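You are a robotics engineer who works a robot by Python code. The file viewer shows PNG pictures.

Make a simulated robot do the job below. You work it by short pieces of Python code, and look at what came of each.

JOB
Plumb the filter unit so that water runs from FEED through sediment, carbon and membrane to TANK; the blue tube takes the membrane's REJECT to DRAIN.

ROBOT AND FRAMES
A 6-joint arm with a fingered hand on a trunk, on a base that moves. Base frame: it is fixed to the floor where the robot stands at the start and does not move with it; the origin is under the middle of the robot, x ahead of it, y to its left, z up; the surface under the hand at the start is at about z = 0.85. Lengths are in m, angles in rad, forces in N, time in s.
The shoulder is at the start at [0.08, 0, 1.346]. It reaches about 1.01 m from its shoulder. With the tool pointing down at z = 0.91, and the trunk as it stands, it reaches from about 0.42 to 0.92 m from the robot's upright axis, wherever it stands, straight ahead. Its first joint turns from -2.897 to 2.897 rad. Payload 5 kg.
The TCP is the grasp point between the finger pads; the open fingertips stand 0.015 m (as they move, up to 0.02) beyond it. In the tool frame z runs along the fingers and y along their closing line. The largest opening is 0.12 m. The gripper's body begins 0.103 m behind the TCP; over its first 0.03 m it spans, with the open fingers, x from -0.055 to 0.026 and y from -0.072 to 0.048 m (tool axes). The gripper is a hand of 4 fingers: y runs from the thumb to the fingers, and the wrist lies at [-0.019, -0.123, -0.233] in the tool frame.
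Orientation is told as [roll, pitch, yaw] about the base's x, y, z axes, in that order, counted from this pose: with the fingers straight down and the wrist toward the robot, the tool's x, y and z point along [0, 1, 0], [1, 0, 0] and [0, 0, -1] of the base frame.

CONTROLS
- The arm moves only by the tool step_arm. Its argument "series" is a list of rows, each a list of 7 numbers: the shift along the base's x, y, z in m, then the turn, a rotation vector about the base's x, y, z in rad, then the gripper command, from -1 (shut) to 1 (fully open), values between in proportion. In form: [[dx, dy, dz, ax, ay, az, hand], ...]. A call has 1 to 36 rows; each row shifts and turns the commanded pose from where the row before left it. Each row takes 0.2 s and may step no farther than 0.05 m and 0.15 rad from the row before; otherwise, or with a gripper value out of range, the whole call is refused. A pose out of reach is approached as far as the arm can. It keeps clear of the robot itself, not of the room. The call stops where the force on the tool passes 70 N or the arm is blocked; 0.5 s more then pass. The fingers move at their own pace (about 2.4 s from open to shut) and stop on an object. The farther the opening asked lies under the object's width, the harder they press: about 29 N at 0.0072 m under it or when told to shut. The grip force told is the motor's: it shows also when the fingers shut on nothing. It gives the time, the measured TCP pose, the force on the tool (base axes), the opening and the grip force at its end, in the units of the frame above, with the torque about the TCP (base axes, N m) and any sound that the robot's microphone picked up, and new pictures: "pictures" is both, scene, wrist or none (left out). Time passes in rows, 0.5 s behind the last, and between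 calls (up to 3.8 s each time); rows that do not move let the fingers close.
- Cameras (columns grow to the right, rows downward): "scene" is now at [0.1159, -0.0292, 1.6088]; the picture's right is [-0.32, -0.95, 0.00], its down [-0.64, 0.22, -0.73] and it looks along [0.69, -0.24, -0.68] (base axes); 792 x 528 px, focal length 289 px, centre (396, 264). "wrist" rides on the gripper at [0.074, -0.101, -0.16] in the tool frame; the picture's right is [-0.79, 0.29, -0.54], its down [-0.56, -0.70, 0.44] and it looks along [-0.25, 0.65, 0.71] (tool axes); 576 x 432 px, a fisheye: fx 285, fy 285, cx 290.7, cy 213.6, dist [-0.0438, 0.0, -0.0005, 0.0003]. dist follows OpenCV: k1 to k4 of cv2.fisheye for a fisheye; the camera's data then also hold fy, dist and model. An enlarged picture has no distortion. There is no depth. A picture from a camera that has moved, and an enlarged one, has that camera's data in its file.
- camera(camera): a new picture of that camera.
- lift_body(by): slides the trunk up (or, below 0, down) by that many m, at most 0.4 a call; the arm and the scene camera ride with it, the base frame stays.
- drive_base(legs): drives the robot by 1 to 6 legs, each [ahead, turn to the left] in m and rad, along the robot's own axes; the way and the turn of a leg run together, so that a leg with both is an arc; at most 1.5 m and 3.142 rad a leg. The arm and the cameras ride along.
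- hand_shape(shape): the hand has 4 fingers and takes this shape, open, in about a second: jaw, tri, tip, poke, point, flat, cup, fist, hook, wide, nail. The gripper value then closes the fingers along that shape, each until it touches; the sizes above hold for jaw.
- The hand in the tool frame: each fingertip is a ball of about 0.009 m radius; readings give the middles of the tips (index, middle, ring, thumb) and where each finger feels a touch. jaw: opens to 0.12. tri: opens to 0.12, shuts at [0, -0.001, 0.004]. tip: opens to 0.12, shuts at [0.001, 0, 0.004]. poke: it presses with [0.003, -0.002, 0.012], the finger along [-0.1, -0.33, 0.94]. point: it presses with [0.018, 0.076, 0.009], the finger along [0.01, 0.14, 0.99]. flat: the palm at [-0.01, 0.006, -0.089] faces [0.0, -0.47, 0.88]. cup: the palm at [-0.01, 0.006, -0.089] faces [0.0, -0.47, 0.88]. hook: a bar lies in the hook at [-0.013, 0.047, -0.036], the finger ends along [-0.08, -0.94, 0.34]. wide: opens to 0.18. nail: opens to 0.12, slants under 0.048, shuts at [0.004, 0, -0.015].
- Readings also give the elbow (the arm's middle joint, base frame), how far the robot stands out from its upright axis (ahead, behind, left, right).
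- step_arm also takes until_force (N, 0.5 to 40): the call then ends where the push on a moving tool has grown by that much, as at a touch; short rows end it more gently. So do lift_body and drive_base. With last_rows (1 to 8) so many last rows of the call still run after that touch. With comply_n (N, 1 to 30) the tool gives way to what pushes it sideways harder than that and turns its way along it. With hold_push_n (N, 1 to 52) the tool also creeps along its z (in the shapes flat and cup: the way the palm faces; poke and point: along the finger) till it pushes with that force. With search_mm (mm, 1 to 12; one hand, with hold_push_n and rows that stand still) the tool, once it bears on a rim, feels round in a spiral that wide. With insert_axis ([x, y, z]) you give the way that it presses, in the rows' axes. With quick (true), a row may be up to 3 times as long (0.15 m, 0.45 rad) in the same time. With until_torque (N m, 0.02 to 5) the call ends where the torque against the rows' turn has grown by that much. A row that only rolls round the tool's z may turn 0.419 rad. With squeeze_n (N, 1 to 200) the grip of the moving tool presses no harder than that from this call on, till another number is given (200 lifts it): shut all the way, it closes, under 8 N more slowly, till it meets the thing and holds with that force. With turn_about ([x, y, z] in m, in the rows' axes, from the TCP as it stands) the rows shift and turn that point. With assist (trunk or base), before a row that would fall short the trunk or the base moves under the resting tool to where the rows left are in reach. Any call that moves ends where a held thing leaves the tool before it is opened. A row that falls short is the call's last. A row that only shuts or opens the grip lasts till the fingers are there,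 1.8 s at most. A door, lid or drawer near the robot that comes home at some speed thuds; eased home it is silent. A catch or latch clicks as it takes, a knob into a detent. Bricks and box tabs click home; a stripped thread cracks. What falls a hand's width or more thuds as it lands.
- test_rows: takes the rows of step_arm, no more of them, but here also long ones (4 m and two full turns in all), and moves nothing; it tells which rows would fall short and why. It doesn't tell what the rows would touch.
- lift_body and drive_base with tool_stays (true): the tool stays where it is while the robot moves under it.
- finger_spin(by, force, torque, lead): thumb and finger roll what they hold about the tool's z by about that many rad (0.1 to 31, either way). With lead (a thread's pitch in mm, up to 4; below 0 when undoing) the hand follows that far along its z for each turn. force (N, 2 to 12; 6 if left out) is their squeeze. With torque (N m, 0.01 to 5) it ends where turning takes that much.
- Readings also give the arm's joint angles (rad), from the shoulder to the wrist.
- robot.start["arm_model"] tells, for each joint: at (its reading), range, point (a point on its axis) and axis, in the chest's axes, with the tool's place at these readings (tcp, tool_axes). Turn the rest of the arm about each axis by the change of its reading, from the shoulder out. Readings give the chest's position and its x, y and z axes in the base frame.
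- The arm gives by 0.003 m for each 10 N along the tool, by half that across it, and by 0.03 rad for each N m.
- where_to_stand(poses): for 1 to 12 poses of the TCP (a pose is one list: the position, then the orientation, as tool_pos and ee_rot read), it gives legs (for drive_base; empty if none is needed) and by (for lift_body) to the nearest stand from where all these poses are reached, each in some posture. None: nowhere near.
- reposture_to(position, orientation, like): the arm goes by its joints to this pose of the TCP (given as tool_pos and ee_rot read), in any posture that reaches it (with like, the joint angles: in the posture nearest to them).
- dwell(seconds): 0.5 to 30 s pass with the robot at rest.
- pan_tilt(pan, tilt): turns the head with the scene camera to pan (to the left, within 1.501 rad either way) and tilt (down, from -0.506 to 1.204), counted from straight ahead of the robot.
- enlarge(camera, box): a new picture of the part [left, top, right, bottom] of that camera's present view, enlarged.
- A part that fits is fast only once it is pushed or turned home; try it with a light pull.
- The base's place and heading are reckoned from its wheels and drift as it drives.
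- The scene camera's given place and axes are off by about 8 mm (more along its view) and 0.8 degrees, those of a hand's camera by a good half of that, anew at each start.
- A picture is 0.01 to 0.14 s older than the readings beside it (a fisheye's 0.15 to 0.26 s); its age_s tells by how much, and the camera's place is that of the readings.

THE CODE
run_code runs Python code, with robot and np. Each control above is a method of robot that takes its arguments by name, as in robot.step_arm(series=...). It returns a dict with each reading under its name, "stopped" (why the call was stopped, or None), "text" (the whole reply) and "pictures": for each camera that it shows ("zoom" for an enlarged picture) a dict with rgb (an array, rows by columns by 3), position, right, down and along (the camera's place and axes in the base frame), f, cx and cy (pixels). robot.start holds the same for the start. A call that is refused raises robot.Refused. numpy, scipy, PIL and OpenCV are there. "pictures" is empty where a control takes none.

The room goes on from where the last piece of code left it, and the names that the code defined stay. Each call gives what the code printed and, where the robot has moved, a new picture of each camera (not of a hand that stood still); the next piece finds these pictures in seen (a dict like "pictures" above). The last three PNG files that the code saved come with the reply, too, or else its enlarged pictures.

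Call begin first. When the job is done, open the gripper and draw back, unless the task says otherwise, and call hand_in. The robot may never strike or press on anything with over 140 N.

Request:
begin()

```text
The code runs in /workdir/runs/start0.
time: 0.0
tool_pos: [0.5807, 0.1297, 0.9772]
ee_rot: [-0.001, 0.0, 0.0]
wrist_force: [0.0, 0.3, 0.0]
torque: [0.0, 0.02, 0.01]
width: 0.1199
gripper_force: 0.1
shape: jaw
fingertips: [[0.008, 0.0676, 0.004], [-0.0143, 0.0691, 0.005], [-0.0364, 0.0694, -0.0003], [0.0003, -0.0686, 0.0024]]
joint angles: [-0.286, 0.291, 0.0, 2.185, -0.176, -1.847, 0.182]
elbow: [0.2275, 0.0427, 0.9665]
trunk travel left (down, up): [-0.625, 0.215]
robot x, y, heading: [-0.0022, 0.0018, -0.001]
stands out: [0.673, 0.296, 0.338, 0.338]
chest position: [0.0009, 0.0008, 1.3457]
chest axes: [[1.0, 0.0, -0.0001], [0.0, 1.0, 0.0], [0.0001, 0.0, 1.0]]
head pan, tilt: [-0.33, 0.749]
at 0 s; pictures: scene, wrist
```

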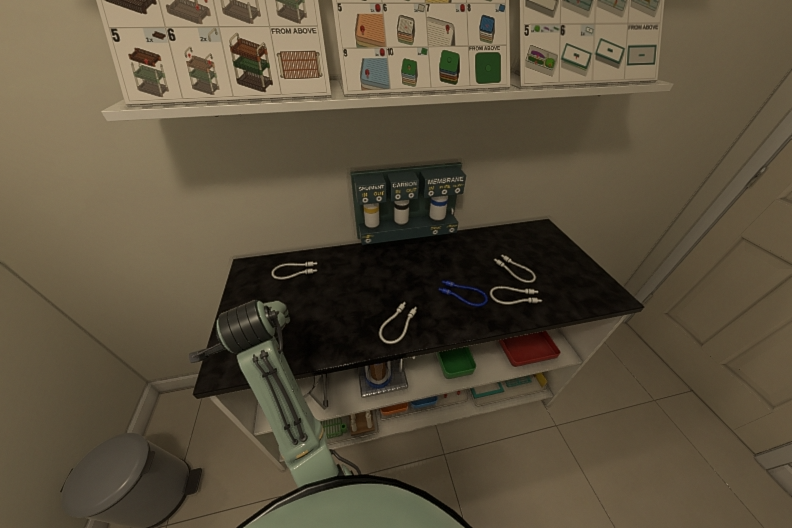

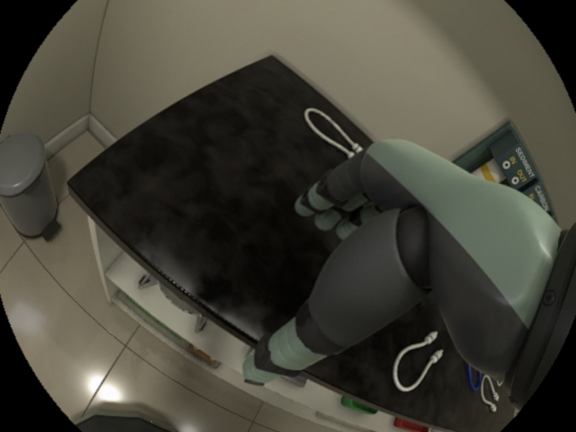

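```python
import json
s=robot.start
print([k for k in s.keys()])
print(s['arm_model'])
for k,v in s['pictures'].items():
    print(k,{a:b for a,b in v.items() if a!='rgb'})
r=robot.enlarge(camera='scene',box=[340,150,480,250])
print({a:b for a,b in r['pictures']['zoom'].items() if a!='rgb'}, r['pictures']['zoom']['rgb'].shape)
z0=r['pictures']['zoom']
r=robot.enlarge(camera='scene',box=[420,240,560,330])
z1=r['pictures']['zoom']
r=robot.enlarge(camera='scene',box=[260,240,440,360])
z2=r['pictures']['zoom']
```

```text
['stopped', 'text', 'time', 'tool_pos', 'ee_rot', 'wrist_force', 'torque', 'width', 'gripper_force', 'shape', 'fingertips', 'joint angles', 'elbow', 'trunk travel left (down, up)', 'robot x, y, heading', 'stands out', 'chest position', 'chest axes', 'head pan, tilt', 'pictures', 'arm_model']
{'at': [-0.28554, 0.29077, 0.0, 2.18602, -0.1768, -1.84656, 0.18151], 'range': [[-2.86234, 2.86234], [-1.15192, 2.16421], [0.0, 0.0], [0.03491, 2.56563], [-2.86234, 2.86234], [-2.00713, 2.00713], [-3.00197, 3.00197]], 'point': [[0.0799, -0.0001, 0.1051], [0.0799, -0.0001, 0.0001], [0.1135, 0.0098, -0.1169], [0.2275, 0.0433, -0.3788], [0.3211, 0.0708, -0.3171], [0.4579, 0.1109, -0.1352], [0.5001, 0.1109, -0.1911]], 'axis': [[0.0001, 0.0, -1.0], [0.2816, -0.9595, 0.0], [0.0, 0.0, 0.0], [0.2816, -0.9595, 0.0], [0.5918, 0.1737, 0.7871], [0.1444, -0.9836, 0.1085], [0.6019, 0.0003, -0.7986]], 'slides': [False, False, False, False, False, False, False], 'tcp': [0.5809, 0.1304, -0.3682], 'tool_axes': [[-0.0002, 1.0, 0.0002], [1.0, 0.0002, 0.0001], [0.0001, 0.0002, -1.0]]}
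scene {'position': array([ 0.1159, -0.0292,  1.6088]), 'right': array([-3.231e-01, -9.464e-01,  1.000e-04]), 'down': array([-0.6439,  0.2198, -0.7329]), 'along': array([ 0.6936, -0.2368, -0.6803]), 'f': 289.3, 'cx': 396.0, 'cy': 264.0, 'age_s': 0.03}
wrist {'position': array([0.4797, 0.204 , 1.1373]), 'right': array([ 0.2877, -0.7901,  0.5413]), 'down': array([-0.7009, -0.5589, -0.4432]), 'along': array([ 0.6527, -0.2519, -0.7145]), 'f': 285.0, 'cx': 290.7, 'cy': 213.6, 'fy': 285.0, 'dist': array([-0.0438,  0.    , -0.0005,  0.0003]), 'model': 'fisheye', 'age_s': 0.231}
{'position': array([ 0.1159, -0.0292,  1.6088]), 'right': array([-3.231e-01, -9.464e-01,  1.000e-04]), 'down': array([-0.6439,  0.2198, -0.7329]), 'along': array([ 0.6936, -0.2368, -0.6803]), 'f': 1527.7, 'cx': 322.1, 'cy': 601.9, 'age_s': 0.03} (528, 792, 3)
at 0 s; pictures: 002_zoom.png, 003_zoom.png, 004_zoom.png
```

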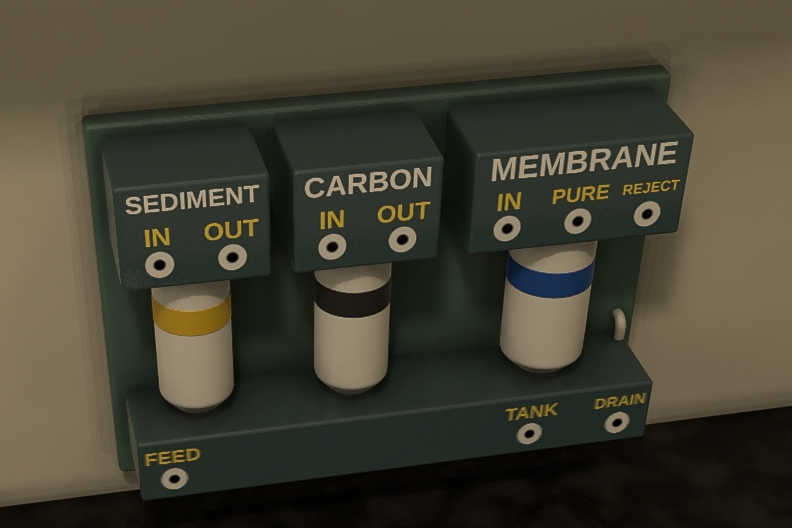

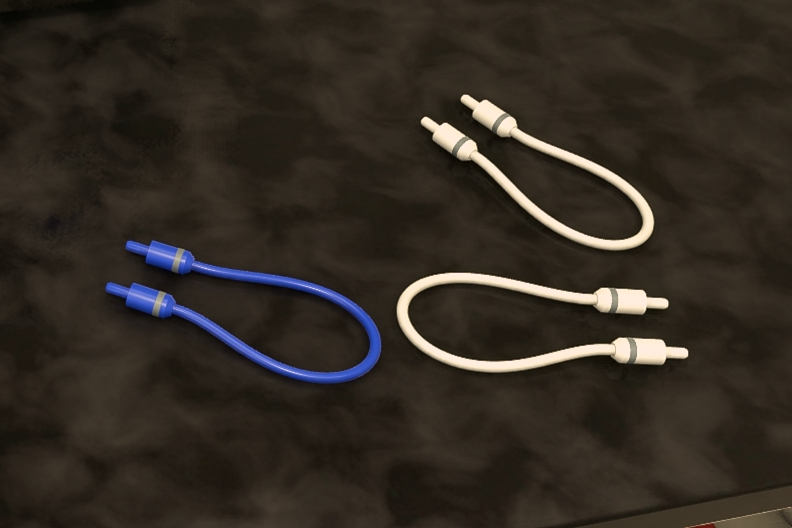

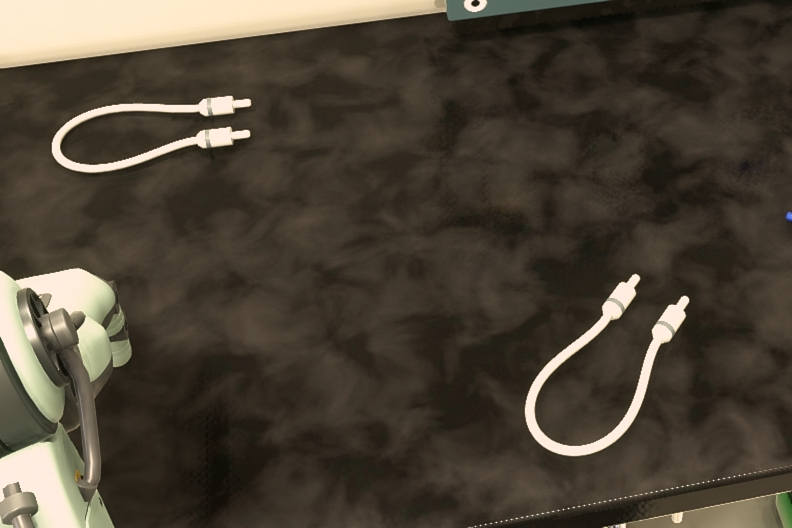

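```python
import numpy as np, cv2
from PIL import Image
from scipy.spatial.transform import Rotation as Rot
np.set_printoptions(precision=4,suppress=True,linewidth=150)
def ray(p,u,v):
    if p.get('model')=='fisheye':
        K=np.array([[p['f'],0,p['cx']],[0,p['fy'],p['cy']],[0,0,1.]])
        xy=cv2.fisheye.undistortPoints(np.array([[[u,v]]],float),K,np.array(p['dist'],float)).ravel()
        x,y=xy
    else:
        x=(u-p['cx'])/p['f'];y=(v-p['cy'])/p['f']
    d=np.array(p['along'])+x*np.array(p['right'])+y*np.array(p['down'])
    return np.array(p['position']),d/np.linalg.norm(d)
def onz(p,u,v,z):
    o,d=ray(p,u,v);return o+d*(z-o[2])/d[2]
def onx(p,u,v,x):
    o,d=ray(p,u,v);return o+d*(x-o[0])/d[0]
def proj(p,P):
    q=np.array(P)-p['position'];x,y,z=q@p['right'],q@p['down'],q@p['along']
    if p.get('model')=='fisheye':
        r=np.hypot(x,y);t=np.arctan2(r,z);k=p['dist'];td=t*(1+k[0]*t**2+k[1]*t**4+k[2]*t**6+k[3]*t**8)
        return np.array([p['cx']+p['f']*td*x/r,p['cy']+p['fy']*td*y/r])
    return np.array([p['cx']+p['f']*x/z,p['cy']+p['f']*y/z])
sc=s['pictures']['scene']
for n,uv in dict(bl=(234,259),br=(548,219),fr=(643,306),fl=(194,392)).items(): print(n,onz(sc,*uv,0.85))
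for n,(p,uvs) in dict(blue=(z1,[(126,245),(149,252),(192,265),(107,287),(130,294),(173,308),(380,345)]),wA=(z1,[(422,120),(437,132),(474,155),(462,98),(478,108),(514,131),(640,240)]),wB=(z1,[(668,304),(646,303),(596,298),(688,353),(665,352),(613,349),(400,310)]),wC=(z2,[(251,102),(233,104),(199,107),(250,133),(232,135),(197,140),(54,150)]),wD=(z2,[(637,276),(628,288),(607,318),(686,297),(678,310),(660,341),(555,450)])).items():
    print(n);
    for uv in uvs: print('  ',onz(p,*uv,0.858))
ports=dict(sin=(159.5,265),sout=(232,257.5),cin=(332,246.5),cout=(402,239.5),min=(507,228),pure=(577.5,221),rej=(647,213.5),feed=(174.5,478.5),tank=(529,433.5),drain=(617,422))
for n,uv in ports.items(): print(n,onx(z0,*uv,0.90))
```

```text
bl [1.1224 0.2996 0.85  ]
br [ 0.9521 -1.0587  0.85  ]
fr [ 0.4287 -1.0063  0.85  ]
fl [0.595  0.3645 0.85  ]
blue
   [ 0.74   -0.4173  0.858 ]
   [ 0.7298 -0.4284  0.858 ]
   [ 0.711  -0.4489  0.858 ]
   [ 0.7114 -0.3907  0.858 ]
   [ 0.7015 -0.4016  0.858 ]
   [ 0.6827 -0.4214  0.858 ]
   [ 0.6165 -0.5249  0.858 ]
wA
   [ 0.7819 -0.6607  0.858 ]
   [ 0.768  -0.6636  0.858 ]
   [ 0.7403 -0.6741  0.858 ]
   [ 0.7927 -0.6999  0.858 ]
   [ 0.7801 -0.7043  0.858 ]
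   [ 0.752  -0.7137  0.858 ]
   [ 0.6386 -0.728   0.858 ]
wB
   [ 0.588  -0.7089  0.858 ]
   [ 0.593  -0.6968  0.858 ]
   [ 0.6063 -0.6704  0.858 ]
   [ 0.5521 -0.6945  0.858 ]
   [ 0.5571 -0.6821  0.858 ]
   [ 0.569  -0.6543  0.858 ]
   [ 0.6366 -0.5514  0.858 ]
wC
   [ 0.9833 -0.0061  0.858 ]
   [0.9858 0.009  0.858 ]
   [0.9914 0.0373 0.858 ]
   [ 0.9444 -0.0002  0.858 ]
   [0.9469 0.0146 0.858 ]
   [0.9503 0.0432 0.858 ]
   [0.9767 0.1575 0.858 ]
wD
   [ 0.6923 -0.2569  0.858 ]
   [ 0.6836 -0.2465  0.858 ]
   [ 0.6622 -0.2224  0.858 ]
   [ 0.6616 -0.2846  0.858 ]
   [ 0.6522 -0.2745  0.858 ]
   [ 0.6303 -0.2519  0.858 ]
   [ 0.5692 -0.1532  0.858 ]
sin [ 0.9    -0.1955  1.1413]
sout [ 0.9    -0.2399  1.138 ]
cin [ 0.9    -0.3033  1.1337]
cout [ 0.9    -0.3491  1.1301]
min [ 0.9    -0.4204  1.1252]
pure [ 0.9    -0.47    1.1212]
rej [ 0.9    -0.5203  1.1177]
feed [ 0.9    -0.1938  0.9819]
tank [ 0.9    -0.4526  0.9567]
drain [ 0.9    -0.5231  0.9501]
at 0 s; pictures: none, as the robot has not moved
```

```python
def show(r,keys=('time','stopped','tool_pos','ee_rot','wrist_force','torque','width','gripper_force','fingertips','joint angles')):
    print({k:r.get(k) for k in keys})
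for sh in ['tri','nail','tip']:
    r=robot.hand_shape(shape=sh); print(sh,r['fingertips'],r['width'])
    for g in [-0.4,-0.75]:
        r=robot.step_arm(series=[[0,0,0,0,0,0,g]]*3); print('  ',g,r['fingertips'],r['width'])
print(r['text'])
```

```text
tri [[0.0105, 0.0681, 0.0038], [-0.0119, 0.0694, 0.0054], [-0.0332, -0.0092, -0.0632], [0.0003, -0.0705, 0.0025]] 0.1184
   -0.4 [[0.0106, 0.0273, 0.0045], [-0.0119, 0.0267, 0.0042], [-0.0326, -0.0087, -0.0648], [-0.0004, -0.0284, 0.0023]] 0.0367
   -0.75 [[0.01, 0.0163, 0.0041], [-0.0111, 0.0162, 0.0046], [-0.033, -0.008, -0.0656], [0.0003, -0.016, 0.0024]] 0.0137
nail [[0.0003, 0.0672, 0.0037], [-0.0121, -0.004, -0.0523], [-0.0328, -0.0079, -0.0658], [0.0001, -0.0687, 0.0032]] 0.113
   -0.4 [[0.0024, 0.0269, -0.0137], [-0.0112, -0.004, -0.0561], [-0.0334, -0.0085, -0.0646], [0.0027, -0.0276, -0.0166]] 0.035
   -0.75 [[0.0056, 0.0165, -0.0154], [-0.0123, -0.0043, -0.0546], [-0.0325, -0.0081, -0.0648], [0.003, -0.0184, -0.0165]] 0.0153
tip [[-0.0006, 0.0661, 0.0044], [-0.0123, -0.0043, -0.0546], [-0.0325, -0.0081, -0.0648], [0.002, -0.0679, 0.003]] 0.1162
   -0.4 [[-0.0006, 0.0268, 0.0047], [-0.0113, -0.0047, -0.0549], [-0.0327, -0.0083, -0.0649], [-0.0002, -0.0281, 0.0038]] 0.0341
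   -0.75 [[0.0021, 0.0167, 0.0052], [-0.0113, -0.0047, -0.0549], [-0.0327, -0.0083, -0.0649], [0.0006, -0.0172, 0.0031]] 0.015
time: 15.7
tool_pos: [0.5807, 0.1297, 0.9772]
ee_rot: [-0.001, 0.0, 0.0]
wrist_force: [0.1, -0.2, -0.2]
mean force: [0.03, 0.05, -0.14]
torque: [-0.01, 0.01, 0.0]
width: 0.015
gripper_force: 0.0
shape: tip
fingertips: [[0.0021, 0.0167, 0.0052], [-0.0113, -0.0047, -0.0549], [-0.0327, -0.0083, -0.0649], [0.0006, -0.0172, 0.0031]]
joint angles: [-0.286, 0.291, 0.0, 2.185, -0.176, -1.847, 0.182]
elbow: [0.2275, 0.0427, 0.9665]
joints allow a turn about the tool's z of: [0.524, -1.222]
trunk travel left (down, up): [-0.625, 0.215]
robot x, y, heading: [-0.0022, 0.0018, -0.001]
stands out: [0.632, 0.296, 0.338, 0.338]
chest position: [0.0009, 0.0008, 1.3457]
chest axes: [[1.0, 0.0, -0.0001], [0.0, 1.0, 0.0], [0.0001, 0.0, 1.0]]
head pan, tilt: [-0.33, 0.749]
at 16 s; pictures: scene, wrist
```

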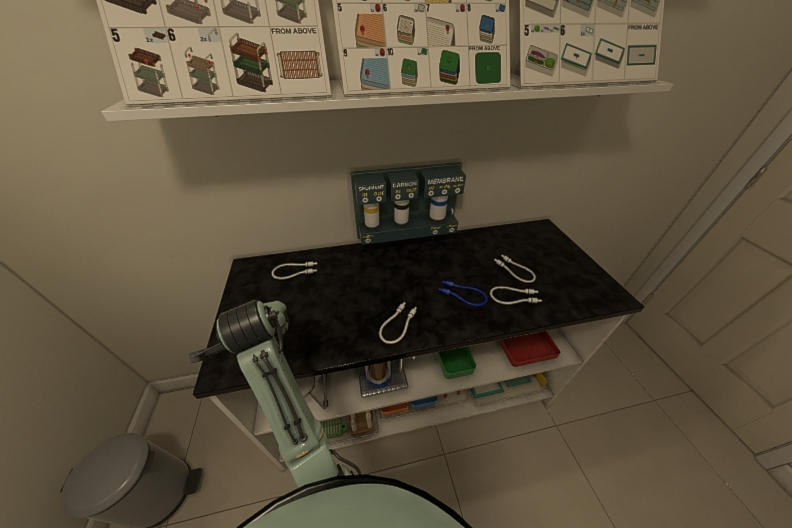

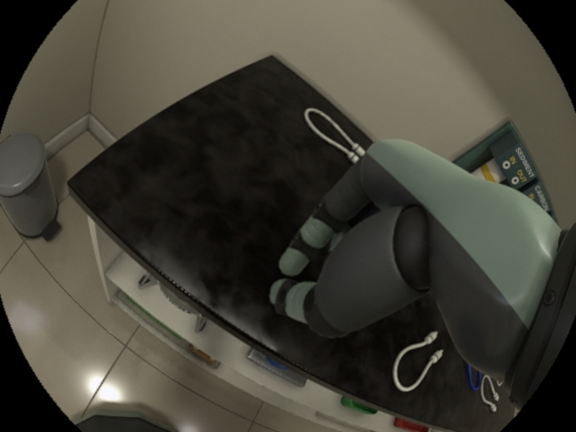

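```python
from scipy.optimize import least_squares
AM=s['arm_model']
Q0=np.array(AM['at']);QR=np.array(AM['range']);AX=np.array(AM['axis']);PT=np.array(AM['point'])
R0=np.array([[0,1,0],[1,0,0],[0,0,-1.]]).T  # columns: tool x,y,z in base
JI=[0,1,3,4,5,6]
def fk(q,full=False):
    R=np.eye(3);t=np.zeros(3);pts=[]
    for i in range(7):
        pts.append(R@PT[i]+t)
        if i==2: continue
        Ri=Rot.from_rotvec(AX[i]/np.linalg.norm(AX[i])*(q[i]-Q0[i])).as_matrix()
        t=R@(PT[i]-Ri@PT[i])+t;R=R@Ri
    p=R@np.array(AM['tcp'])+t;Rt=R@np.array(AM['tool_axes']).T
    return (p,Rt,pts) if full else (p,Rt)
def rpy2R(e): return Rot.from_euler('xyz',e).as_matrix()@R0
def R2rpy(R): return Rot.from_matrix(R@R0.T).as_euler('xyz')
def Rz(a): return Rot.from_rotvec([0,0,a]).as_matrix()
def ik(p,R,chest,head,q0,lim=True):
    C=Rz(head);pl=C.T@(np.array(p)-chest);Rl=C.T@R
    def f(x):
        q=np.zeros(7);q[JI]=x;pp,RR=fk(q)
        return np.r_[pp-pl,0.3*Rot.from_matrix(RR@Rl.T).as_rotvec()]
    x0=np.clip(np.array(q0)[JI],QR[JI,0]+1e-3,QR[JI,1]-1e-3)
    so=least_squares(f,x0,bounds=(QR[JI,0],QR[JI,1]),xtol=1e-6,ftol=1e-8)
    q=np.zeros(7);q[JI]=so.x
    return q,np.linalg.norm(so.fun)
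def graspR(phi,lean,pitch=0,roll=0):
    # plug direction d: heading phi, pitch up; grasp A: d = x cos + z sin
    d=np.array([np.cos(phi)*np.cos(pitch),np.sin(phi)*np.cos(pitch),np.sin(pitch)])
    up=np.array([-np.cos(phi)*np.sin(pitch),-np.sin(phi)*np.sin(pitch),np.cos(pitch)])
    up=Rot.from_rotvec(d*roll).apply(up)
    z=d*np.sin(lean)-up*np.cos(lean);x=d*np.cos(lean)+up*np.sin(lean)
    return np.c_[x,np.cross(z,x),z]
TH=-0.125
U=np.array([np.cos(TH),np.sin(TH),0]);V=np.array([-np.sin(TH),np.cos(TH),0]);Z=np.array([0,0,1.])
def W(u,v,z): return U*u+V*v+Z*z
rng=np.random.default_rng(0)
def allik(p,R,chest,head,n=12):
    out=[]
    for k in range(n):
        q0=Q0 if k==0 else rng.uniform(QR[:,0],QR[:,1])*np.array([0.4,1,0,1,1,1,1])
        q,e=ik(p,R,chest,head,q0)
        if e<2e-3 and not any(np.abs(q-o).max()<0.05 for o in out): out.append(q)
    return out
for bu,bv,cz in [(0.17,-0.15,1.45),(0.17,-0.25,1.45),(0.17,-0.25,1.35)]:
    ch=W(bu,bv,cz);print('stand',bu,bv,cz)
    for n,(u,v,z,ph) in dict(feed=(0.98,-0.09,0.9,0),drain=(0.98,-0.46,0.9,0),sin=(0.98,-0.09,1.09,0),rej=(0.98,-0.46,1.09,0),wD=(0.7,-0.15,0.86,-42),blue=(0.77,-0.34,0.86,54),wA=(0.84,-0.57,0.86,25),wB=(0.67,-0.61,0.86,-108)).items():
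        sols=allik(W(u,v,z),graspR(TH+np.radians(ph),np.radians(28)),ch,TH,6)
        print(' ',n,[(np.round(q[JI],2).tolist(),round(fk(q,True)[2][3][2]+cz,2)) for q in sols])
```

```text
stand 0.17 -0.15 1.45
  feed [([-0.29, 0.71, 0.76, -0.79, -1.32, 2.18], np.float64(1.17)), ([-0.29, 0.72, 0.76, 2.36, 1.32, -0.97], np.float64(1.17))]
  drain [([0.3, 0.72, 0.75, -0.62, -0.92, 1.68], np.float64(1.17)), ([0.3, 0.72, 0.75, 2.52, 0.92, -1.46], np.float64(1.17))]
  sin [([-0.29, 0.75, 1.25, -0.76, -1.7, 1.81], np.float64(1.18)), ([-0.29, 0.75, 1.25, 2.38, 1.7, -1.33], np.float64(1.18))]
  rej [([0.3, 0.75, 1.25, -0.49, -1.38, 1.37], np.float64(1.18)), ([0.3, 0.75, 1.25, 2.65, 1.38, -1.77], np.float64(1.18))]
  wD []
  blue [([0.57, 0.07, 1.64, 0.4, -1.03, 0.14], np.float64(1.05))]
  wA [([0.71, 0.47, 1.08, 0.13, -0.76, 0.54], np.float64(1.1))]
  wB []
stand 0.17 -0.25 1.45
  feed []
  drain [([0.14, 0.63, 0.92, -0.66, -1.08, 1.78], np.float64(1.14)), ([0.14, 0.63, 0.92, 2.48, 1.08, -1.37], np.float64(1.14))]
  sin [([-0.44, 0.86, 1.05, -0.79, -1.72, 1.98], np.float64(1.21)), ([-0.44, 0.86, 1.05, 2.35, 1.72, -1.17], np.float64(1.21))]
  rej [([0.14, 0.7, 1.36, -0.57, -1.49, 1.47], np.float64(1.16))]
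  wD []
  blue [([0.33, -0.03, 1.76, 0.23, -0.97, 0.41], np.float64(1.04))]
  wA [([0.55, 0.3, 1.34, -0.02, -0.85, 0.75], np.float64(1.07))]
  wB [([0.45, 0.91, 0.24, 2.66, 1.78, 0.08], np.float64(1.23))]
stand 0.17 -0.25 1.35
  feed [([-0.44, 0.82, 0.85, -0.78, -1.56, 2.14], np.float64(1.1)), ([-0.44, 0.82, 0.85, 2.36, 1.56, -1.0], np.float64(1.1))]
  drain [([0.14, 0.63, 1.21, -0.6, -1.31, 1.59], np.float64(1.04)), ([0.14, 0.63, 1.21, 2.55, 1.31, -1.55], np.float64(1.04))]
  sin [([-0.44, 0.95, 1.15, -0.83, -1.86, 1.82], np.float64(1.15)), ([-0.44, 0.95, 1.15, 2.32, 1.86, -1.32], np.float64(1.15))]
  rej [([0.14, 0.82, 1.45, -0.58, -1.67, 1.36], np.float64(1.1)), ([0.14, 0.82, 1.45, 2.57, 1.67, -1.79], np.float64(1.1))]
  wD []
  blue [([0.33, 0.01, 2.01, 0.19, -1.26, 0.48], np.float64(0.94))]
  wA [([0.55, 0.32, 1.6, -0.02, -1.13, 0.75], np.float64(0.98))]
  wB []
at 16 s; pictures: none, as the robot has not moved
```

```python
r=robot.lift_body(by=0.12);show(r)
r=robot.pan_tilt(pan=-0.6,tilt=1.2);print(r['text'])
```

```text
{'time': 17.7, 'stopped': None, 'tool_pos': [0.5809, 0.1308, 1.0969], 'ee_rot': [-0.001, 0.0, 0.0], 'wrist_force': [-0.4, 0.0, -0.4], 'torque': [-0.02, 0.01, 0.02], 'width': 0.0151, 'gripper_force': 0.0, 'fingertips': [[0.0021, 0.0167, 0.0052], [-0.0113, -0.0047, -0.0549], [-0.0327, -0.0083, -0.0649], [0.0006, -0.0172, 0.0031]], 'joint angles': [-0.286, 0.291, 0.0, 2.185, -0.176, -1.847, 0.182]}
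time: 19.0
tool_pos: [0.5812, 0.1304, 1.0971]
ee_rot: [-0.001, 0.0, 0.0]
wrist_force: [0.6, -0.4, -0.2]
torque: [0.04, -0.03, -0.02]
width: 0.0151
gripper_force: 0.1
shape: tip
fingertips: [[0.0021, 0.0167, 0.0052], [-0.0113, -0.0047, -0.0549], [-0.0327, -0.0083, -0.0649], [0.0006, -0.0172, 0.0031]]
joint angles: [-0.286, 0.293, 0.0, 2.185, -0.176, -1.847, 0.182]
elbow: [0.2271, 0.0413, 1.0859]
trunk travel left (down, up): [-0.745, 0.095]
robot x, y, heading: [-0.0022, 0.0018, -0.001]
stands out: [0.632, 0.296, 0.338, 0.338]
chest position: [0.001, 0.0014, 1.4662]
chest axes: [[1.0, 0.0, 0.0], [0.0, 1.0, 0.0], [0.0, 0.0, 1.0]]
head pan, tilt: [-0.6, 1.199]
at 19 s; pictures: scene, wrist
```

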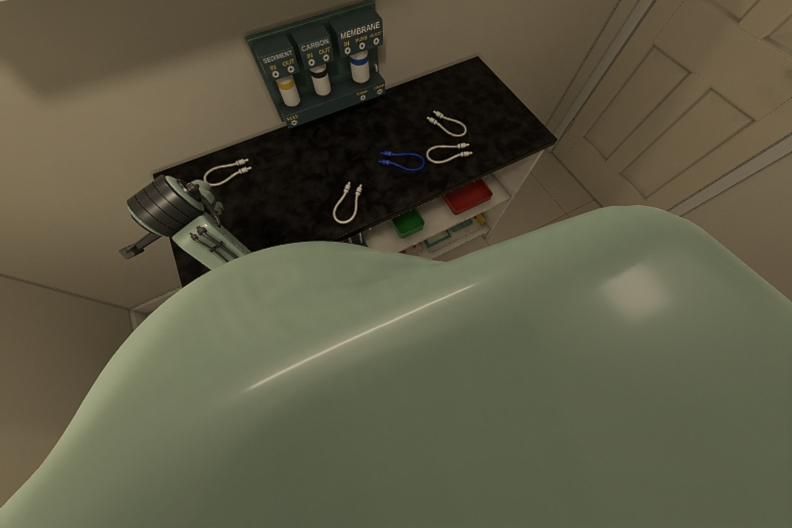

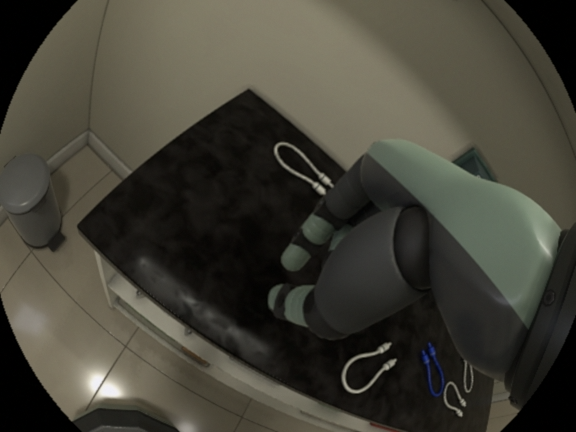

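```python
w=seen['wrist']
for z in [0.05,0.15,0.3,0.4]: print(z,onz(w,130,409,z),onz(w,100,411,z),onz(w,170,425,z))
r=robot.pan_tilt(pan=-0.33,tilt=0.75)
sc=r['pictures']['scene']
c=proj(sc,W(0.98,-0.27,1.0));print(c)
z3=robot.enlarge(camera='scene',box=[c[0]-72,c[1]-48,c[0]+72,c[1]+48])['pictures']['zoom']
```

```text
0.05 [0.2544 0.0835 0.05  ] [0.1716 0.1895 0.05  ] [ 0.2689 -0.0902  0.05  ]
0.15 [0.2731 0.0935 0.15  ] [0.1972 0.1908 0.15  ] [ 0.2864 -0.0657  0.15  ]
0.3 [0.3012 0.1086 0.3   ] [0.2355 0.1927 0.3   ] [ 0.3127 -0.0291  0.3   ]
0.4 [0.3199 0.1186 0.4   ] [0.2611 0.1939 0.4   ] [ 0.3302 -0.0046  0.4   ]
[414.9828 244.3183]
at 20 s; pictures: scene, wrist, 019_zoom.png
```

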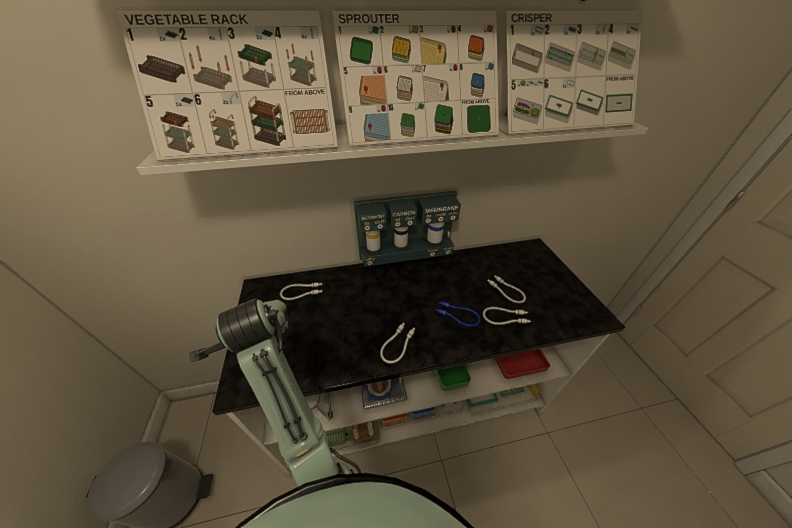

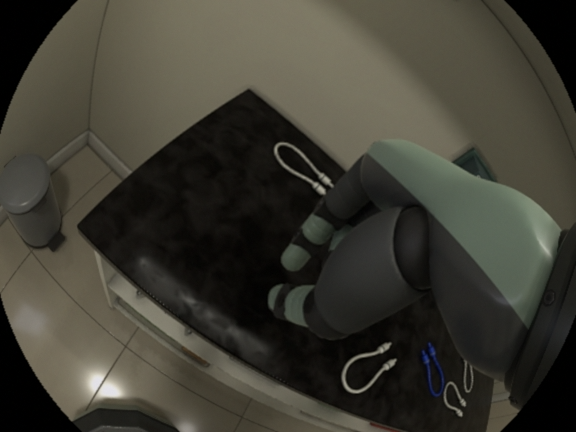

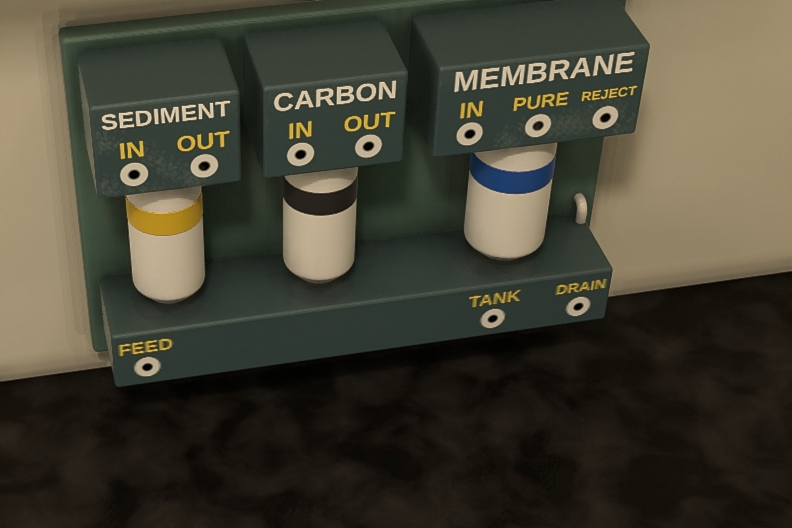

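```python
def tri(rays):
    A=np.zeros((3,3));b=np.zeros(3)
    for o,d in rays:
        M=np.eye(3)-np.outer(d,d);A+=M;b+=M@o
    P=np.linalg.solve(A,b)
    return P,[float(np.linalg.norm(np.cross(P-o,d))) for o,d in rays]
def uvz(P): return np.array([P@U,P@V,P[2]])
def darkc(p,u,v,rad=7):
    g=p['rgb'].astype(float).mean(2)
    for it in range(3):
        y,x=np.mgrid[int(v)-rad-1:int(v)+rad+2,int(u)-rad-1:int(u)+rad+2]
        m=(x-u)**2+(y-v)**2<=rad**2
        pa=g[y,x];hi=np.percentile(pa[m],90);lo=pa[m].min()
        wt=np.clip((hi-pa)/(hi-lo)-0.3,0,0.5)*m
        u=(wt*x).sum()/wt.sum();v=(wt*y).sum()/wt.sum()
    return u,v
ports3=dict(sin=(134,174),sout=(204,166),cin=(300,154),cout=(368,146),min=(469,133),pure=(538,125),rej=(605,117),feed=(147,366),tank=(492,318),drain=(578,306))
for n in ports:
    P,e=tri([ray(z0,*darkc(z0,*ports[n])),ray(z3,*darkc(z3,*ports3[n]))]);print(n,P,uvz(P),np.round(e,4))
```

```text
sin [ 0.973  -0.2106  1.0982] [ 0.9917 -0.0876  1.0982] [0.0003 0.0003]
sout [ 0.9675 -0.2579  1.0978] [ 0.9921 -0.1352  1.0978] [0.0002 0.0002]
cin [ 0.9596 -0.3238  1.0976] [ 0.9925 -0.2017  1.0976] [0.0002 0.0002]
cout [ 0.9541 -0.3711  1.0973] [ 0.9929 -0.2493  1.0973] [0.0002 0.0002]
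min [ 0.9457 -0.443   1.0968] [ 0.9936 -0.3217  1.0968] [0.0001 0.0001]
pure [ 0.9401 -0.4924  1.0964] [ 0.9941 -0.3713  1.0964] [0.0001 0.0001]
rej [ 0.9342 -0.5415  1.0962] [ 0.9944 -0.4208  1.0962] [0. 0.]
feed [ 0.9696 -0.2079  0.9263] [ 0.988  -0.0854  0.9263] [0.0003 0.0003]
tank [ 0.9384 -0.4732  0.9248] [ 0.9901 -0.3525  0.9248] [0.0001 0.0001]
drain [ 0.9306 -0.5421  0.9242] [ 0.9909 -0.4218  0.9242] [0. 0.]
at 20 s; pictures: none, as the robot has not moved
```

```python
tgt=W(0.165,-0.13,0);d=tgt[:2]-np.array([-0.0022,0.0018]);a=np.arctan2(d[1],d[0]);L=np.linalg.norm(d);print(a,L)
r=robot.drive_base(legs=[[0,a+0.001],[L,0],[0,TH-a]]);print(r['text'])
```

```text
-0.7908857766114141 0.21288613590087613
time: 26.5
tool_pos: [0.7375, -0.1052, 1.0983]
ee_rot: [-0.002, 0.001, -0.138]
wrist_force: [-0.4, 0.0, 0.4]
torque: [-0.01, 0.0, 0.01]
width: 0.0151
gripper_force: 0.1
shape: tip
fingertips: [[0.0021, 0.0167, 0.0052], [-0.0113, -0.0047, -0.0549], [-0.0327, -0.0083, -0.0649], [0.0006, -0.0172, 0.0031]]
joint angles: [-0.288, 0.293, 0.0, 2.185, -0.18, -1.848, 0.182]
elbow: [0.3788, -0.1448, 1.0846]
trunk travel left (down, up): [-0.744, 0.096]
robot x, y, heading: [0.1432, -0.1546, -0.135]
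stands out: [0.632, 0.296, 0.338, 0.338]
chest position: [0.1449, -0.1562, 1.4645]
chest axes: [[0.9905, -0.1375, 0.0], [0.1375, 0.9905, -0.0003], [0.0001, 0.0003, 1.0]]
head pan, tilt: [-0.328, 0.75]
at 26 s; pictures: scene, wrist
```

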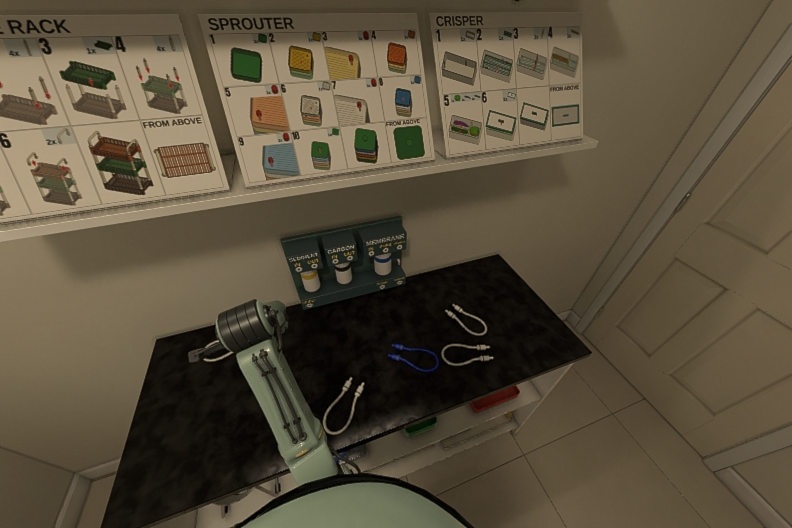

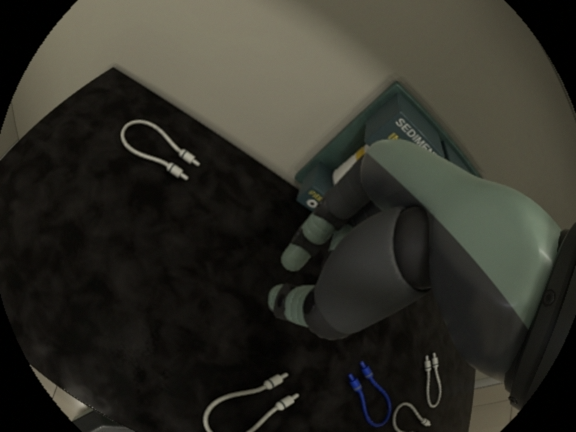

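```python
ST={'r':r,'g':-0.75}
def upd(r):
    ST['r']=r;return r
def cur():
    r=ST['r'];return np.array(r['tool_pos']),rpy2R(r['ee_rot'])
def g_of(w): return float(np.clip(w/0.06-1,-1,1))
def rows_between(p0,Ra,p1,Rb,g,vs=0.03,ws=0.1,nmin=1):
    dp=np.array(p1)-p0;rv=Rot.from_matrix(Rb@Ra.T).as_rotvec()
    n=int(max(nmin,np.ceil(np.linalg.norm(dp)/vs),np.ceil(np.linalg.norm(rv)/ws)))
    return [list(map(float,dp/n))+list(map(float,rv/n))+[float(g)] for _ in range(n)]
def brief(r):
    print('t',r['time'],'stop',r['stopped'],'uvz',uvz(np.array(r['tool_pos'])),'rot',r['ee_rot'],'F',np.round(uvz(np.array(r.get('mean force',r['wrist_force']))),1),'T',r['torque'],'w',r['width'],'gf',r['gripper_force'],'q',np.array(r['joint angles'])[JI],{k:r[k] for k in r if 'sound' in k or 'touch' in k or 'hear' in k})
def run(rows,quiet=False,**kw):
    for i in range(0,len(rows),36):
        r=upd(robot.step_arm(series=rows[i:i+36],**kw));ST['g']=rows[min(i+35,len(rows)-1)][6]
        if r['stopped']: break
    if not quiet or r['stopped']: brief(r)
    return r
def chest():
    r=ST['r'];ax=np.array(r['chest axes']);return np.array(r['chest position']),np.arctan2(ax[0][1],ax[0][0])
def simrows(rows,q=None,p=None,R=None,ch=None,verbose=False):
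    c,h=chest() if ch is None else ch
    if p is None: p,R=cur()
    q=np.array(ST['r']['joint angles']) if q is None else q
    worst=0;jump=0;minel=9
    for row in rows:
        p=p+np.array(row[:3]);R=Rot.from_rotvec(row[3:6]).as_matrix()@R
        qn,e=ik(p,R,c,h,q);worst=max(worst,e);jump=max(jump,np.abs(qn-q).max());q=qn
        minel=min(minel,fk(q,True)[2][3][2]+c[2])
        if verbose: print(np.round(q[JI],2),round(e,4))
    return worst,jump,minel,q
def goto(p1=None,R1=None,g=None,vs=0.03,ws=0.1,check=True,quiet=False,**kw):
    p0,Ra=cur();p1=p0 if p1 is None else p1;R1=Ra if R1 is None else R1;g=ST['g'] if g is None else g
    rows=rows_between(p0,Ra,p1,R1,g,vs,ws)
    if check:
        e,j,el,q=simrows(rows)
        if e>0.006 or j>0.5 or el<0.94: raise Exception(f'path bad e={e:.4f} jump={j:.2f} elbow={el:.2f} q={q}')
    return run(rows,quiet=quiet,**kw)
LEAN=np.radians(28)
RA=graspR(TH,LEAN)
r=goto(W(0.82,-0.25,1.05),RA)
print(uvz(cur()[0]),Rot.from_matrix(cur()[1]@RA.T).as_rotvec())
r=upd(robot.pan_tilt(pan=-0.15,tilt=0.75))
sc=r['pictures']['scene'];c=proj(sc,cur()[0])
zz=robot.enlarge(camera='scene',box=[c[0]-150,c[1]-130,c[0]+120,c[1]+50])
```

```text
t 30.3 stop None uvz [ 0.8205 -0.2517  1.0488] rot [0.486, -0.003, -1.694] F [ 1.2 -0.5  0.1] T [-0.01, 0.03, 0.02] w 0.0151 gf 0.1 q [-0.035  0.279  1.895 -0.663 -1.672  1.511] {}
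[ 0.8205 -0.2517  1.0488] [-0.0026  0.003   0.0018]
at 31 s; pictures: scene, wrist, 025_zoom.png
```

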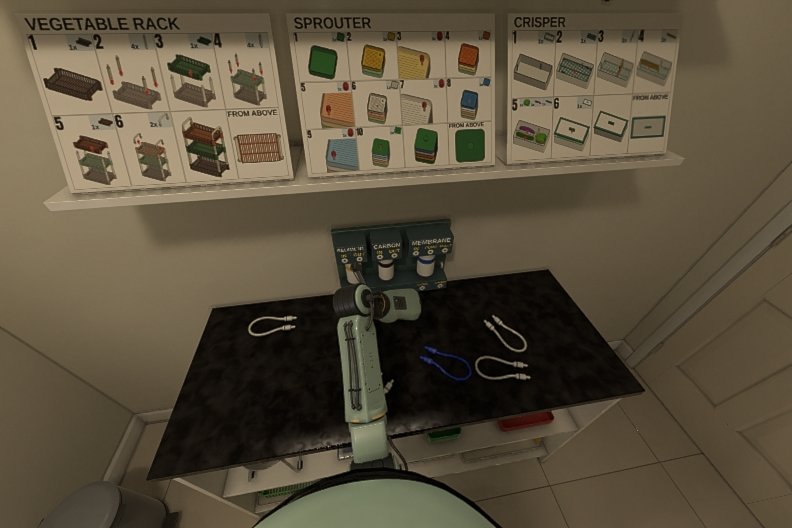

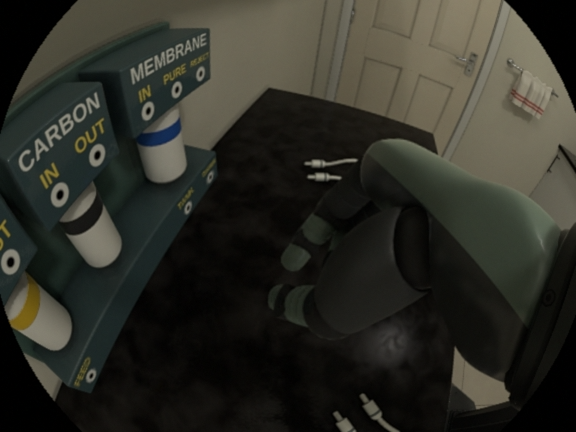

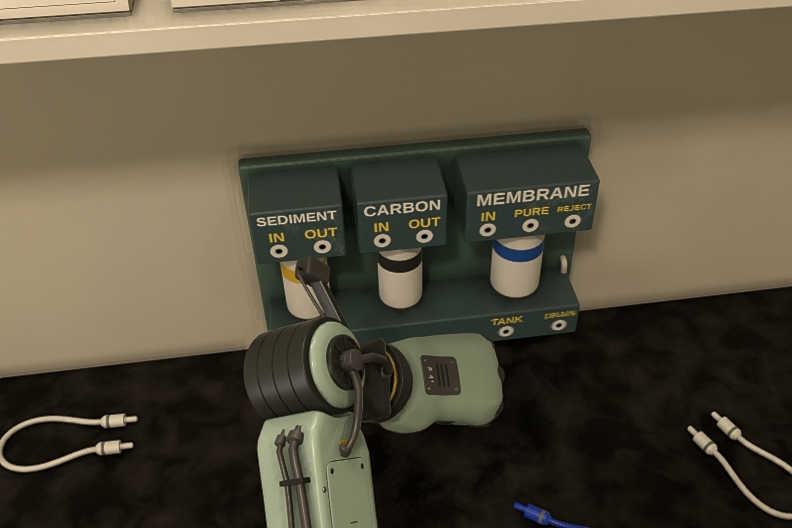

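```python
def zoom(cam,u,v,hw,asp=None):
    Wd,Ht=(576,432) if cam=='wrist' else (792,528)
    hh=hw*Ht/Wd
    u=np.clip(u,hw,Wd-hw);v=np.clip(v,hh,Ht-hh)
    return robot.enlarge(camera=cam,box=[float(u-hw),float(v-hh),float(u+hw),float(v+hh)])['pictures']['zoom']
a=zoom('wrist',80,175,50);print({k:v for k,v in a.items() if k!='rgb'},a['rgb'].shape)
b=zoom('wrist',360,400,50)
c=zoom('wrist',300,260,70)
```

```text
{'position': array([ 0.784 , -0.249 ,  1.2255]), 'right': array([-0.9793, -0.1688,  0.1112]), 'down': array([-0.1999,  0.7287, -0.6551]), 'along': array([ 0.0296, -0.6637, -0.7473]), 'f': 686.1, 'cx': 1017.5, 'cy': 437.9, 'age_s': 0.216} (576, 576, 3)
at 31 s; pictures: 027_zoom.png, 028_zoom.png, 029_zoom.png
```

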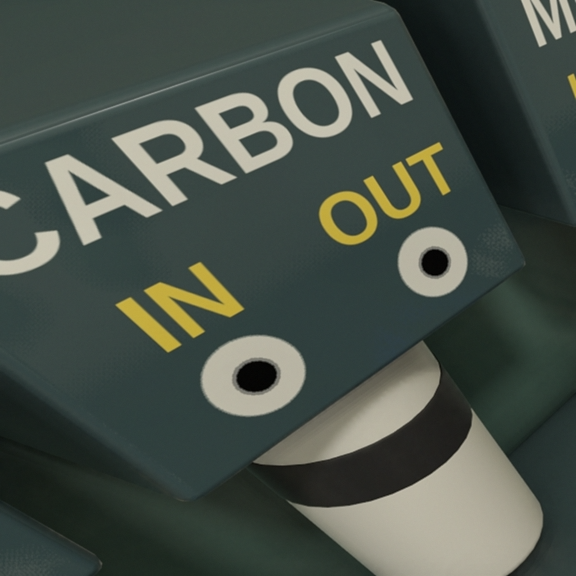

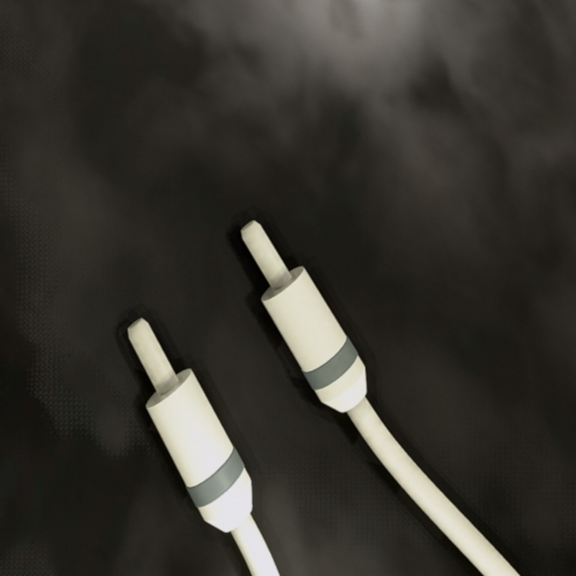

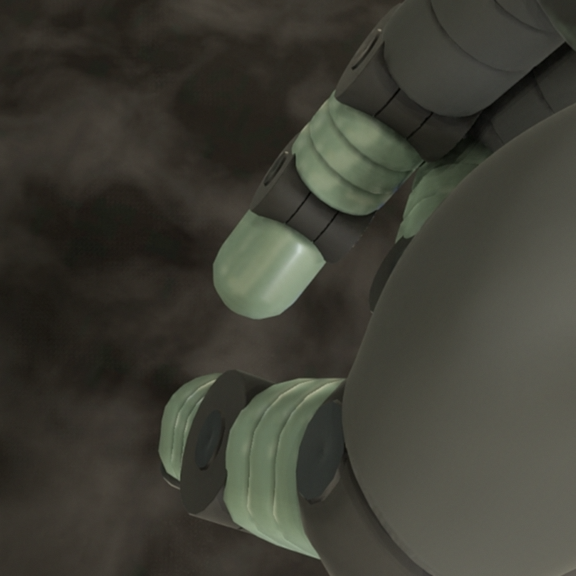

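```python
def projN(p,P):
    q=np.asarray(P)-p['position'];x,y,z=q@p['right'],q@p['down'],q@p['along']
    if p.get('model')=='fisheye':
        r=np.hypot(x,y)+1e-12;t=np.arctan2(r,z);k=p['dist'];td=t*(1+k[0]*t**2+k[1]*t**4+k[2]*t**6+k[3]*t**8)
        return np.stack([p['cx']+p['f']*td*x/r,p['cy']+p['fy']*td*y/r],-1)
    return np.stack([p['cx']+p['f']*x/z,p['cy']+p['f']*y/z],-1)
def rectify(p,C,e1,e2,half=0.03,res=0.0002,half2=None):
    n=int(round(half/res));m=n if half2 is None else int(round(half2/res))
    a,b=np.meshgrid(np.arange(-n,n+1)*res,np.arange(-m,m+1)*res)
    uv=projN(p,C+a[...,None]*e1+b[...,None]*e2).astype(np.float32)
    return cv2.remap(p['rgb'],uv[...,0],uv[...,1],cv2.INTER_CUBIC),n
def findport(p,C,half=0.028,res=0.0002):
    im,n=rectify(p,C,-V,-Z,half,res)
    g=cv2.GaussianBlur(im.astype(np.float32).min(2),(0,0),1.0)
    hi=np.percentile(g,97);lo=np.percentile(g,30);best=None
    for fr in (0.5,0.35,0.65):
        m=(g>lo+fr*(hi-lo)).astype(np.uint8)
        cs,hier=cv2.findContours(m,cv2.RETR_CCOMP,cv2.CHAIN_APPROX_NONE)
        for i,c in enumerate(cs):
            if hier[0][i][3]!=-1 or hier[0][i][2]==-1 or len(c)<60: continue
            (x,y),(A,B),an=cv2.fitEllipse(c)
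            if not(0.015<A*res<0.023 and 0.015<B*res<0.023): continue
            if abs(cv2.contourArea(c)/(np.pi*A*B/4)-1)>0.02: continue
            pts=c[:,0,:]-[x,y];ca,sa=np.cos(np.radians(an)),np.sin(np.radians(an))
            rr=np.hypot((pts@[ca,sa])/(A/2),(pts@[-sa,ca])/(B/2))
            if rr.std()>0.025: continue
            dd=np.hypot(x-n,y-n)
            if best is None or dd<best[0]: best=(dd,x,y,A*res,B*res)
        if best: break
    if best is None: return None
    P=C-V*(best[1]-n)*res-Z*(best[2]-n)*res
    return projN(p,P),P,best[3:]
PORT={n:W(*x) for n,x in dict(sin=(0.9917,-0.0876,1.098),sout=(0.992,-0.1352,1.098),cin=(0.9925,-0.2017,1.0976),cout=(0.993,-0.2493,1.097),min=(0.9936,-0.3217,1.097),pure=(0.994,-0.3713,1.096),rej=(0.9944,-0.4208,1.096),feed=(0.99,-0.0854,0.926),tank=(0.992,-0.3525,0.925),drain=(0.992,-0.4218,0.924)).items()}
OBS=[]
def meta(p): return {k:v for k,v in p.items() if k!='rgb'}
def obsports(cam,names=None,store=True,tag=None):
    full=robot.camera(camera=cam)['pictures'][cam];out={}
    for n in names or PORT:
        u,v=projN(full,PORT[n]);H_,W_=full['rgb'].shape[:2]
        if not(12<u<W_-12 and 12<v<H_-12): continue
        if cam=='wrist' and np.hypot(u-290,v-213)>300: continue
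        try: z=zoom(cam,u,v,45 if cam=='wrist' else 60)
        except robot.Refused as e: continue
        f=findport(z,PORT[n])
        if f is None: continue
        out[n]=f[1]
        if store: OBS.append((cam,n,meta(z),f[0],tag))
    return out
def tiny():
    Image.fromarray(np.zeros((8,8,3),np.uint8)).save('t.png')
o=obsports('wrist',tag=0)
for n in o: print(n,uvz(o[n]))
o=obsports('scene',tag=0)
for n in o: print('scene',n,uvz(o[n]))
tiny()
```

```text
cin [ 0.9925 -0.2103  1.1008]
cout [ 0.993  -0.258   1.1008]
min [ 0.9936 -0.3305  1.1011]
pure [ 0.994  -0.3806  1.1011]
rej [ 0.9944 -0.4305  1.1014]
feed [ 0.99   -0.0968  0.9286]
tank [ 0.992  -0.3637  0.9287]
drain [ 0.992  -0.4326  0.9291]
scene sin [ 0.9917 -0.0996  1.0983]
scene sout [ 0.992  -0.1474  1.0977]
scene cin [ 0.9925 -0.2142  1.0968]
scene cout [ 0.993  -0.2622  1.096 ]
scene min [ 0.9936 -0.3351  1.0949]
scene pure [ 0.994  -0.3854  1.0942]
scene rej [ 0.9944 -0.4356  1.0935]
scene tank [ 0.992  -0.3672  0.9198]
scene drain [ 0.992  -0.4372  0.9192]
at 31 s; pictures: t.png
```

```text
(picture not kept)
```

```python
for n in PORT: PORT[n]=PORT[n]-V*0.01+Z*0.003
poses=[(W(0.88,-0.36,1.09),graspR(TH,LEAN)),
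       (W(0.88,-0.42,0.96),graspR(TH,LEAN)),
       (W(0.84,-0.36,1.0),graspR(TH+0.6,LEAN)),
       (W(0.82,-0.25,1.12),graspR(TH+0.7,np.radians(55))),
       (W(0.84,-0.30,1.05),graspR(TH+0.3,np.radians(50),roll=0.5)),
       (W(0.85,-0.22,1.05),graspR(TH+0.2,np.radians(50),roll=-0.4)),
       (W(0.88,-0.12,0.97),graspR(TH+0.1,LEAN)),
       (W(0.88,-0.10,1.09),graspR(TH,LEAN)),
       (W(0.84,-0.10,1.05),graspR(TH+0.8,np.radians(45)))]
for i,(p,R) in enumerate(poses):
    try: r=goto(p,R)
    except Exception as e: print(e);continue
    if r['stopped']: break
    r=upd(robot.dwell(seconds=0.6))
    o=obsports('wrist',tag=i+1);print(i+1,list(o), uvz(cur()[0]-p))
tiny()
```

```text
t 32.8 stop None uvz [ 0.8792 -0.3595  1.091 ] rot [0.49, 0.001, -1.7] F [-0.3 -0.3  0.3] T [-0.03, 0.0, 0.0] w 0.0151 gf 0.1 q [ 0.176  0.475  1.719 -0.55  -1.59   1.367] {}
1 ['cin', 'cout', 'min', 'pure', 'rej', 'tank', 'drain'] [-0.0008  0.0005  0.0006]
t 34.8 stop None uvz [ 0.8791 -0.422   0.9599] rot [0.488, 0.002, -1.693] F [-0.   0.1  0.8] T [-0.02, 0.05, -0.02] w 0.0151 gf 0.1 q [ 0.291  0.403  1.429 -0.51  -1.225  1.452] {}
2 ['pure', 'rej', 'tank', 'drain'] [-0.0005 -0.0017  0.    ]
t 37.2 stop None uvz [ 0.8395 -0.3578  1.    ] rot [0.488, 0.002, -1.095] F [-1.1 -1.  -1.2] T [0.0, -0.02, 0.02] w 0.0151 gf 0.0 q [ 0.412  0.26   1.77   0.01  -1.243  0.714] {}
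3 ['cin', 'cout', 'min', 'pure', 'rej', 'feed', 'tank', 'drain'] [-0.0008  0.002   0.    ]
t 39.5 stop None uvz [ 0.8199 -0.2509  1.1194] rot [0.959, 0.0, -0.997] F [0.  0.5 0.5] T [-0.02, -0.03, -0.02] w 0.0151 gf 0.2 q [ 0.394  0.101  2.115  0.349 -1.173  0.859] {}
4 ['sin', 'sout', 'cin', 'cout', 'min', 'pure', 'rej', 'feed'] [ 0.0006 -0.0005  0.    ]
t 41.9 stop None uvz [ 0.8409 -0.2996  1.049 ] rot [0.873, 0.497, -1.393] F [-0.   0.2  0.3] T [0.0, -0.02, -0.02] w 0.0151 gf 0.0 q [ 0.403  0.23   1.904  0.192 -1.415  1.391] {}
5 ['sin', 'sout', 'cin', 'cout', 'min', 'pure', 'rej', 'feed', 'tank', 'drain'] [ 0.0009  0.0009 -0.0006]
t 44.7 stop None uvz [ 0.8495 -0.2201  1.052 ] rot [0.869, -0.399, -1.494] F [-0.3 -0.1 -0.6] T [-0.01, -0.02, 0.02] w 0.0151 gf 0.1 q [-0.119  0.037  1.848 -1.005 -0.963  1.787] {}
6 ['sin', 'sout', 'cin', 'cout', 'min', 'pure', 'rej', 'feed', 'tank'] [-0.0009 -0.0003  0.0019]
t 47.0 stop None uvz [ 0.8806 -0.1211  0.9699] rot [0.489, -0.004, -1.599] F [-0.1 -0.6  0.3] T [0.03, 0.05, -0.01] w 0.0151 gf 0.0 q [-0.264  0.363  1.517 -0.716 -1.52   1.792] {}
7 ['sin', 'sout', 'cin', 'cout', 'min', 'feed', 'tank', 'drain'] [ 0.0009 -0.0013 -0.0003]
t 49.1 stop None uvz [ 0.8783 -0.0991  1.0882] rot [0.484, 0.0, -1.696] F [-0.1 -0.6  0.3] T [-0.01, 0.0, -0.03] w 0.0151 gf 0.1 q [-0.319  0.51   1.653 -0.789 -1.826  1.7  ] {}
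8 ['sin', 'sout', 'cin', 'cout', 'min', 'pure', 'rej', 'feed', 'tank', 'drain'] [-0.0016  0.0009 -0.002 ]
t 51.9 stop None uvz [ 0.8429 -0.1002  1.052 ] rot [0.791, -0.001, -0.901] F [-0.9 -0.1  0.1] T [0.01, -0.04, 0.0] w 0.0151 gf 0.2 q [-0.002  0.084  2.018 -0.009 -1.126  1.04 ] {}
9 ['sin', 'sout', 'cin', 'cout', 'min', 'pure', 'rej', 'feed'] [0.0032 0.0001 0.0019]
at 52 s; pictures: scene, wrist, t.png
```

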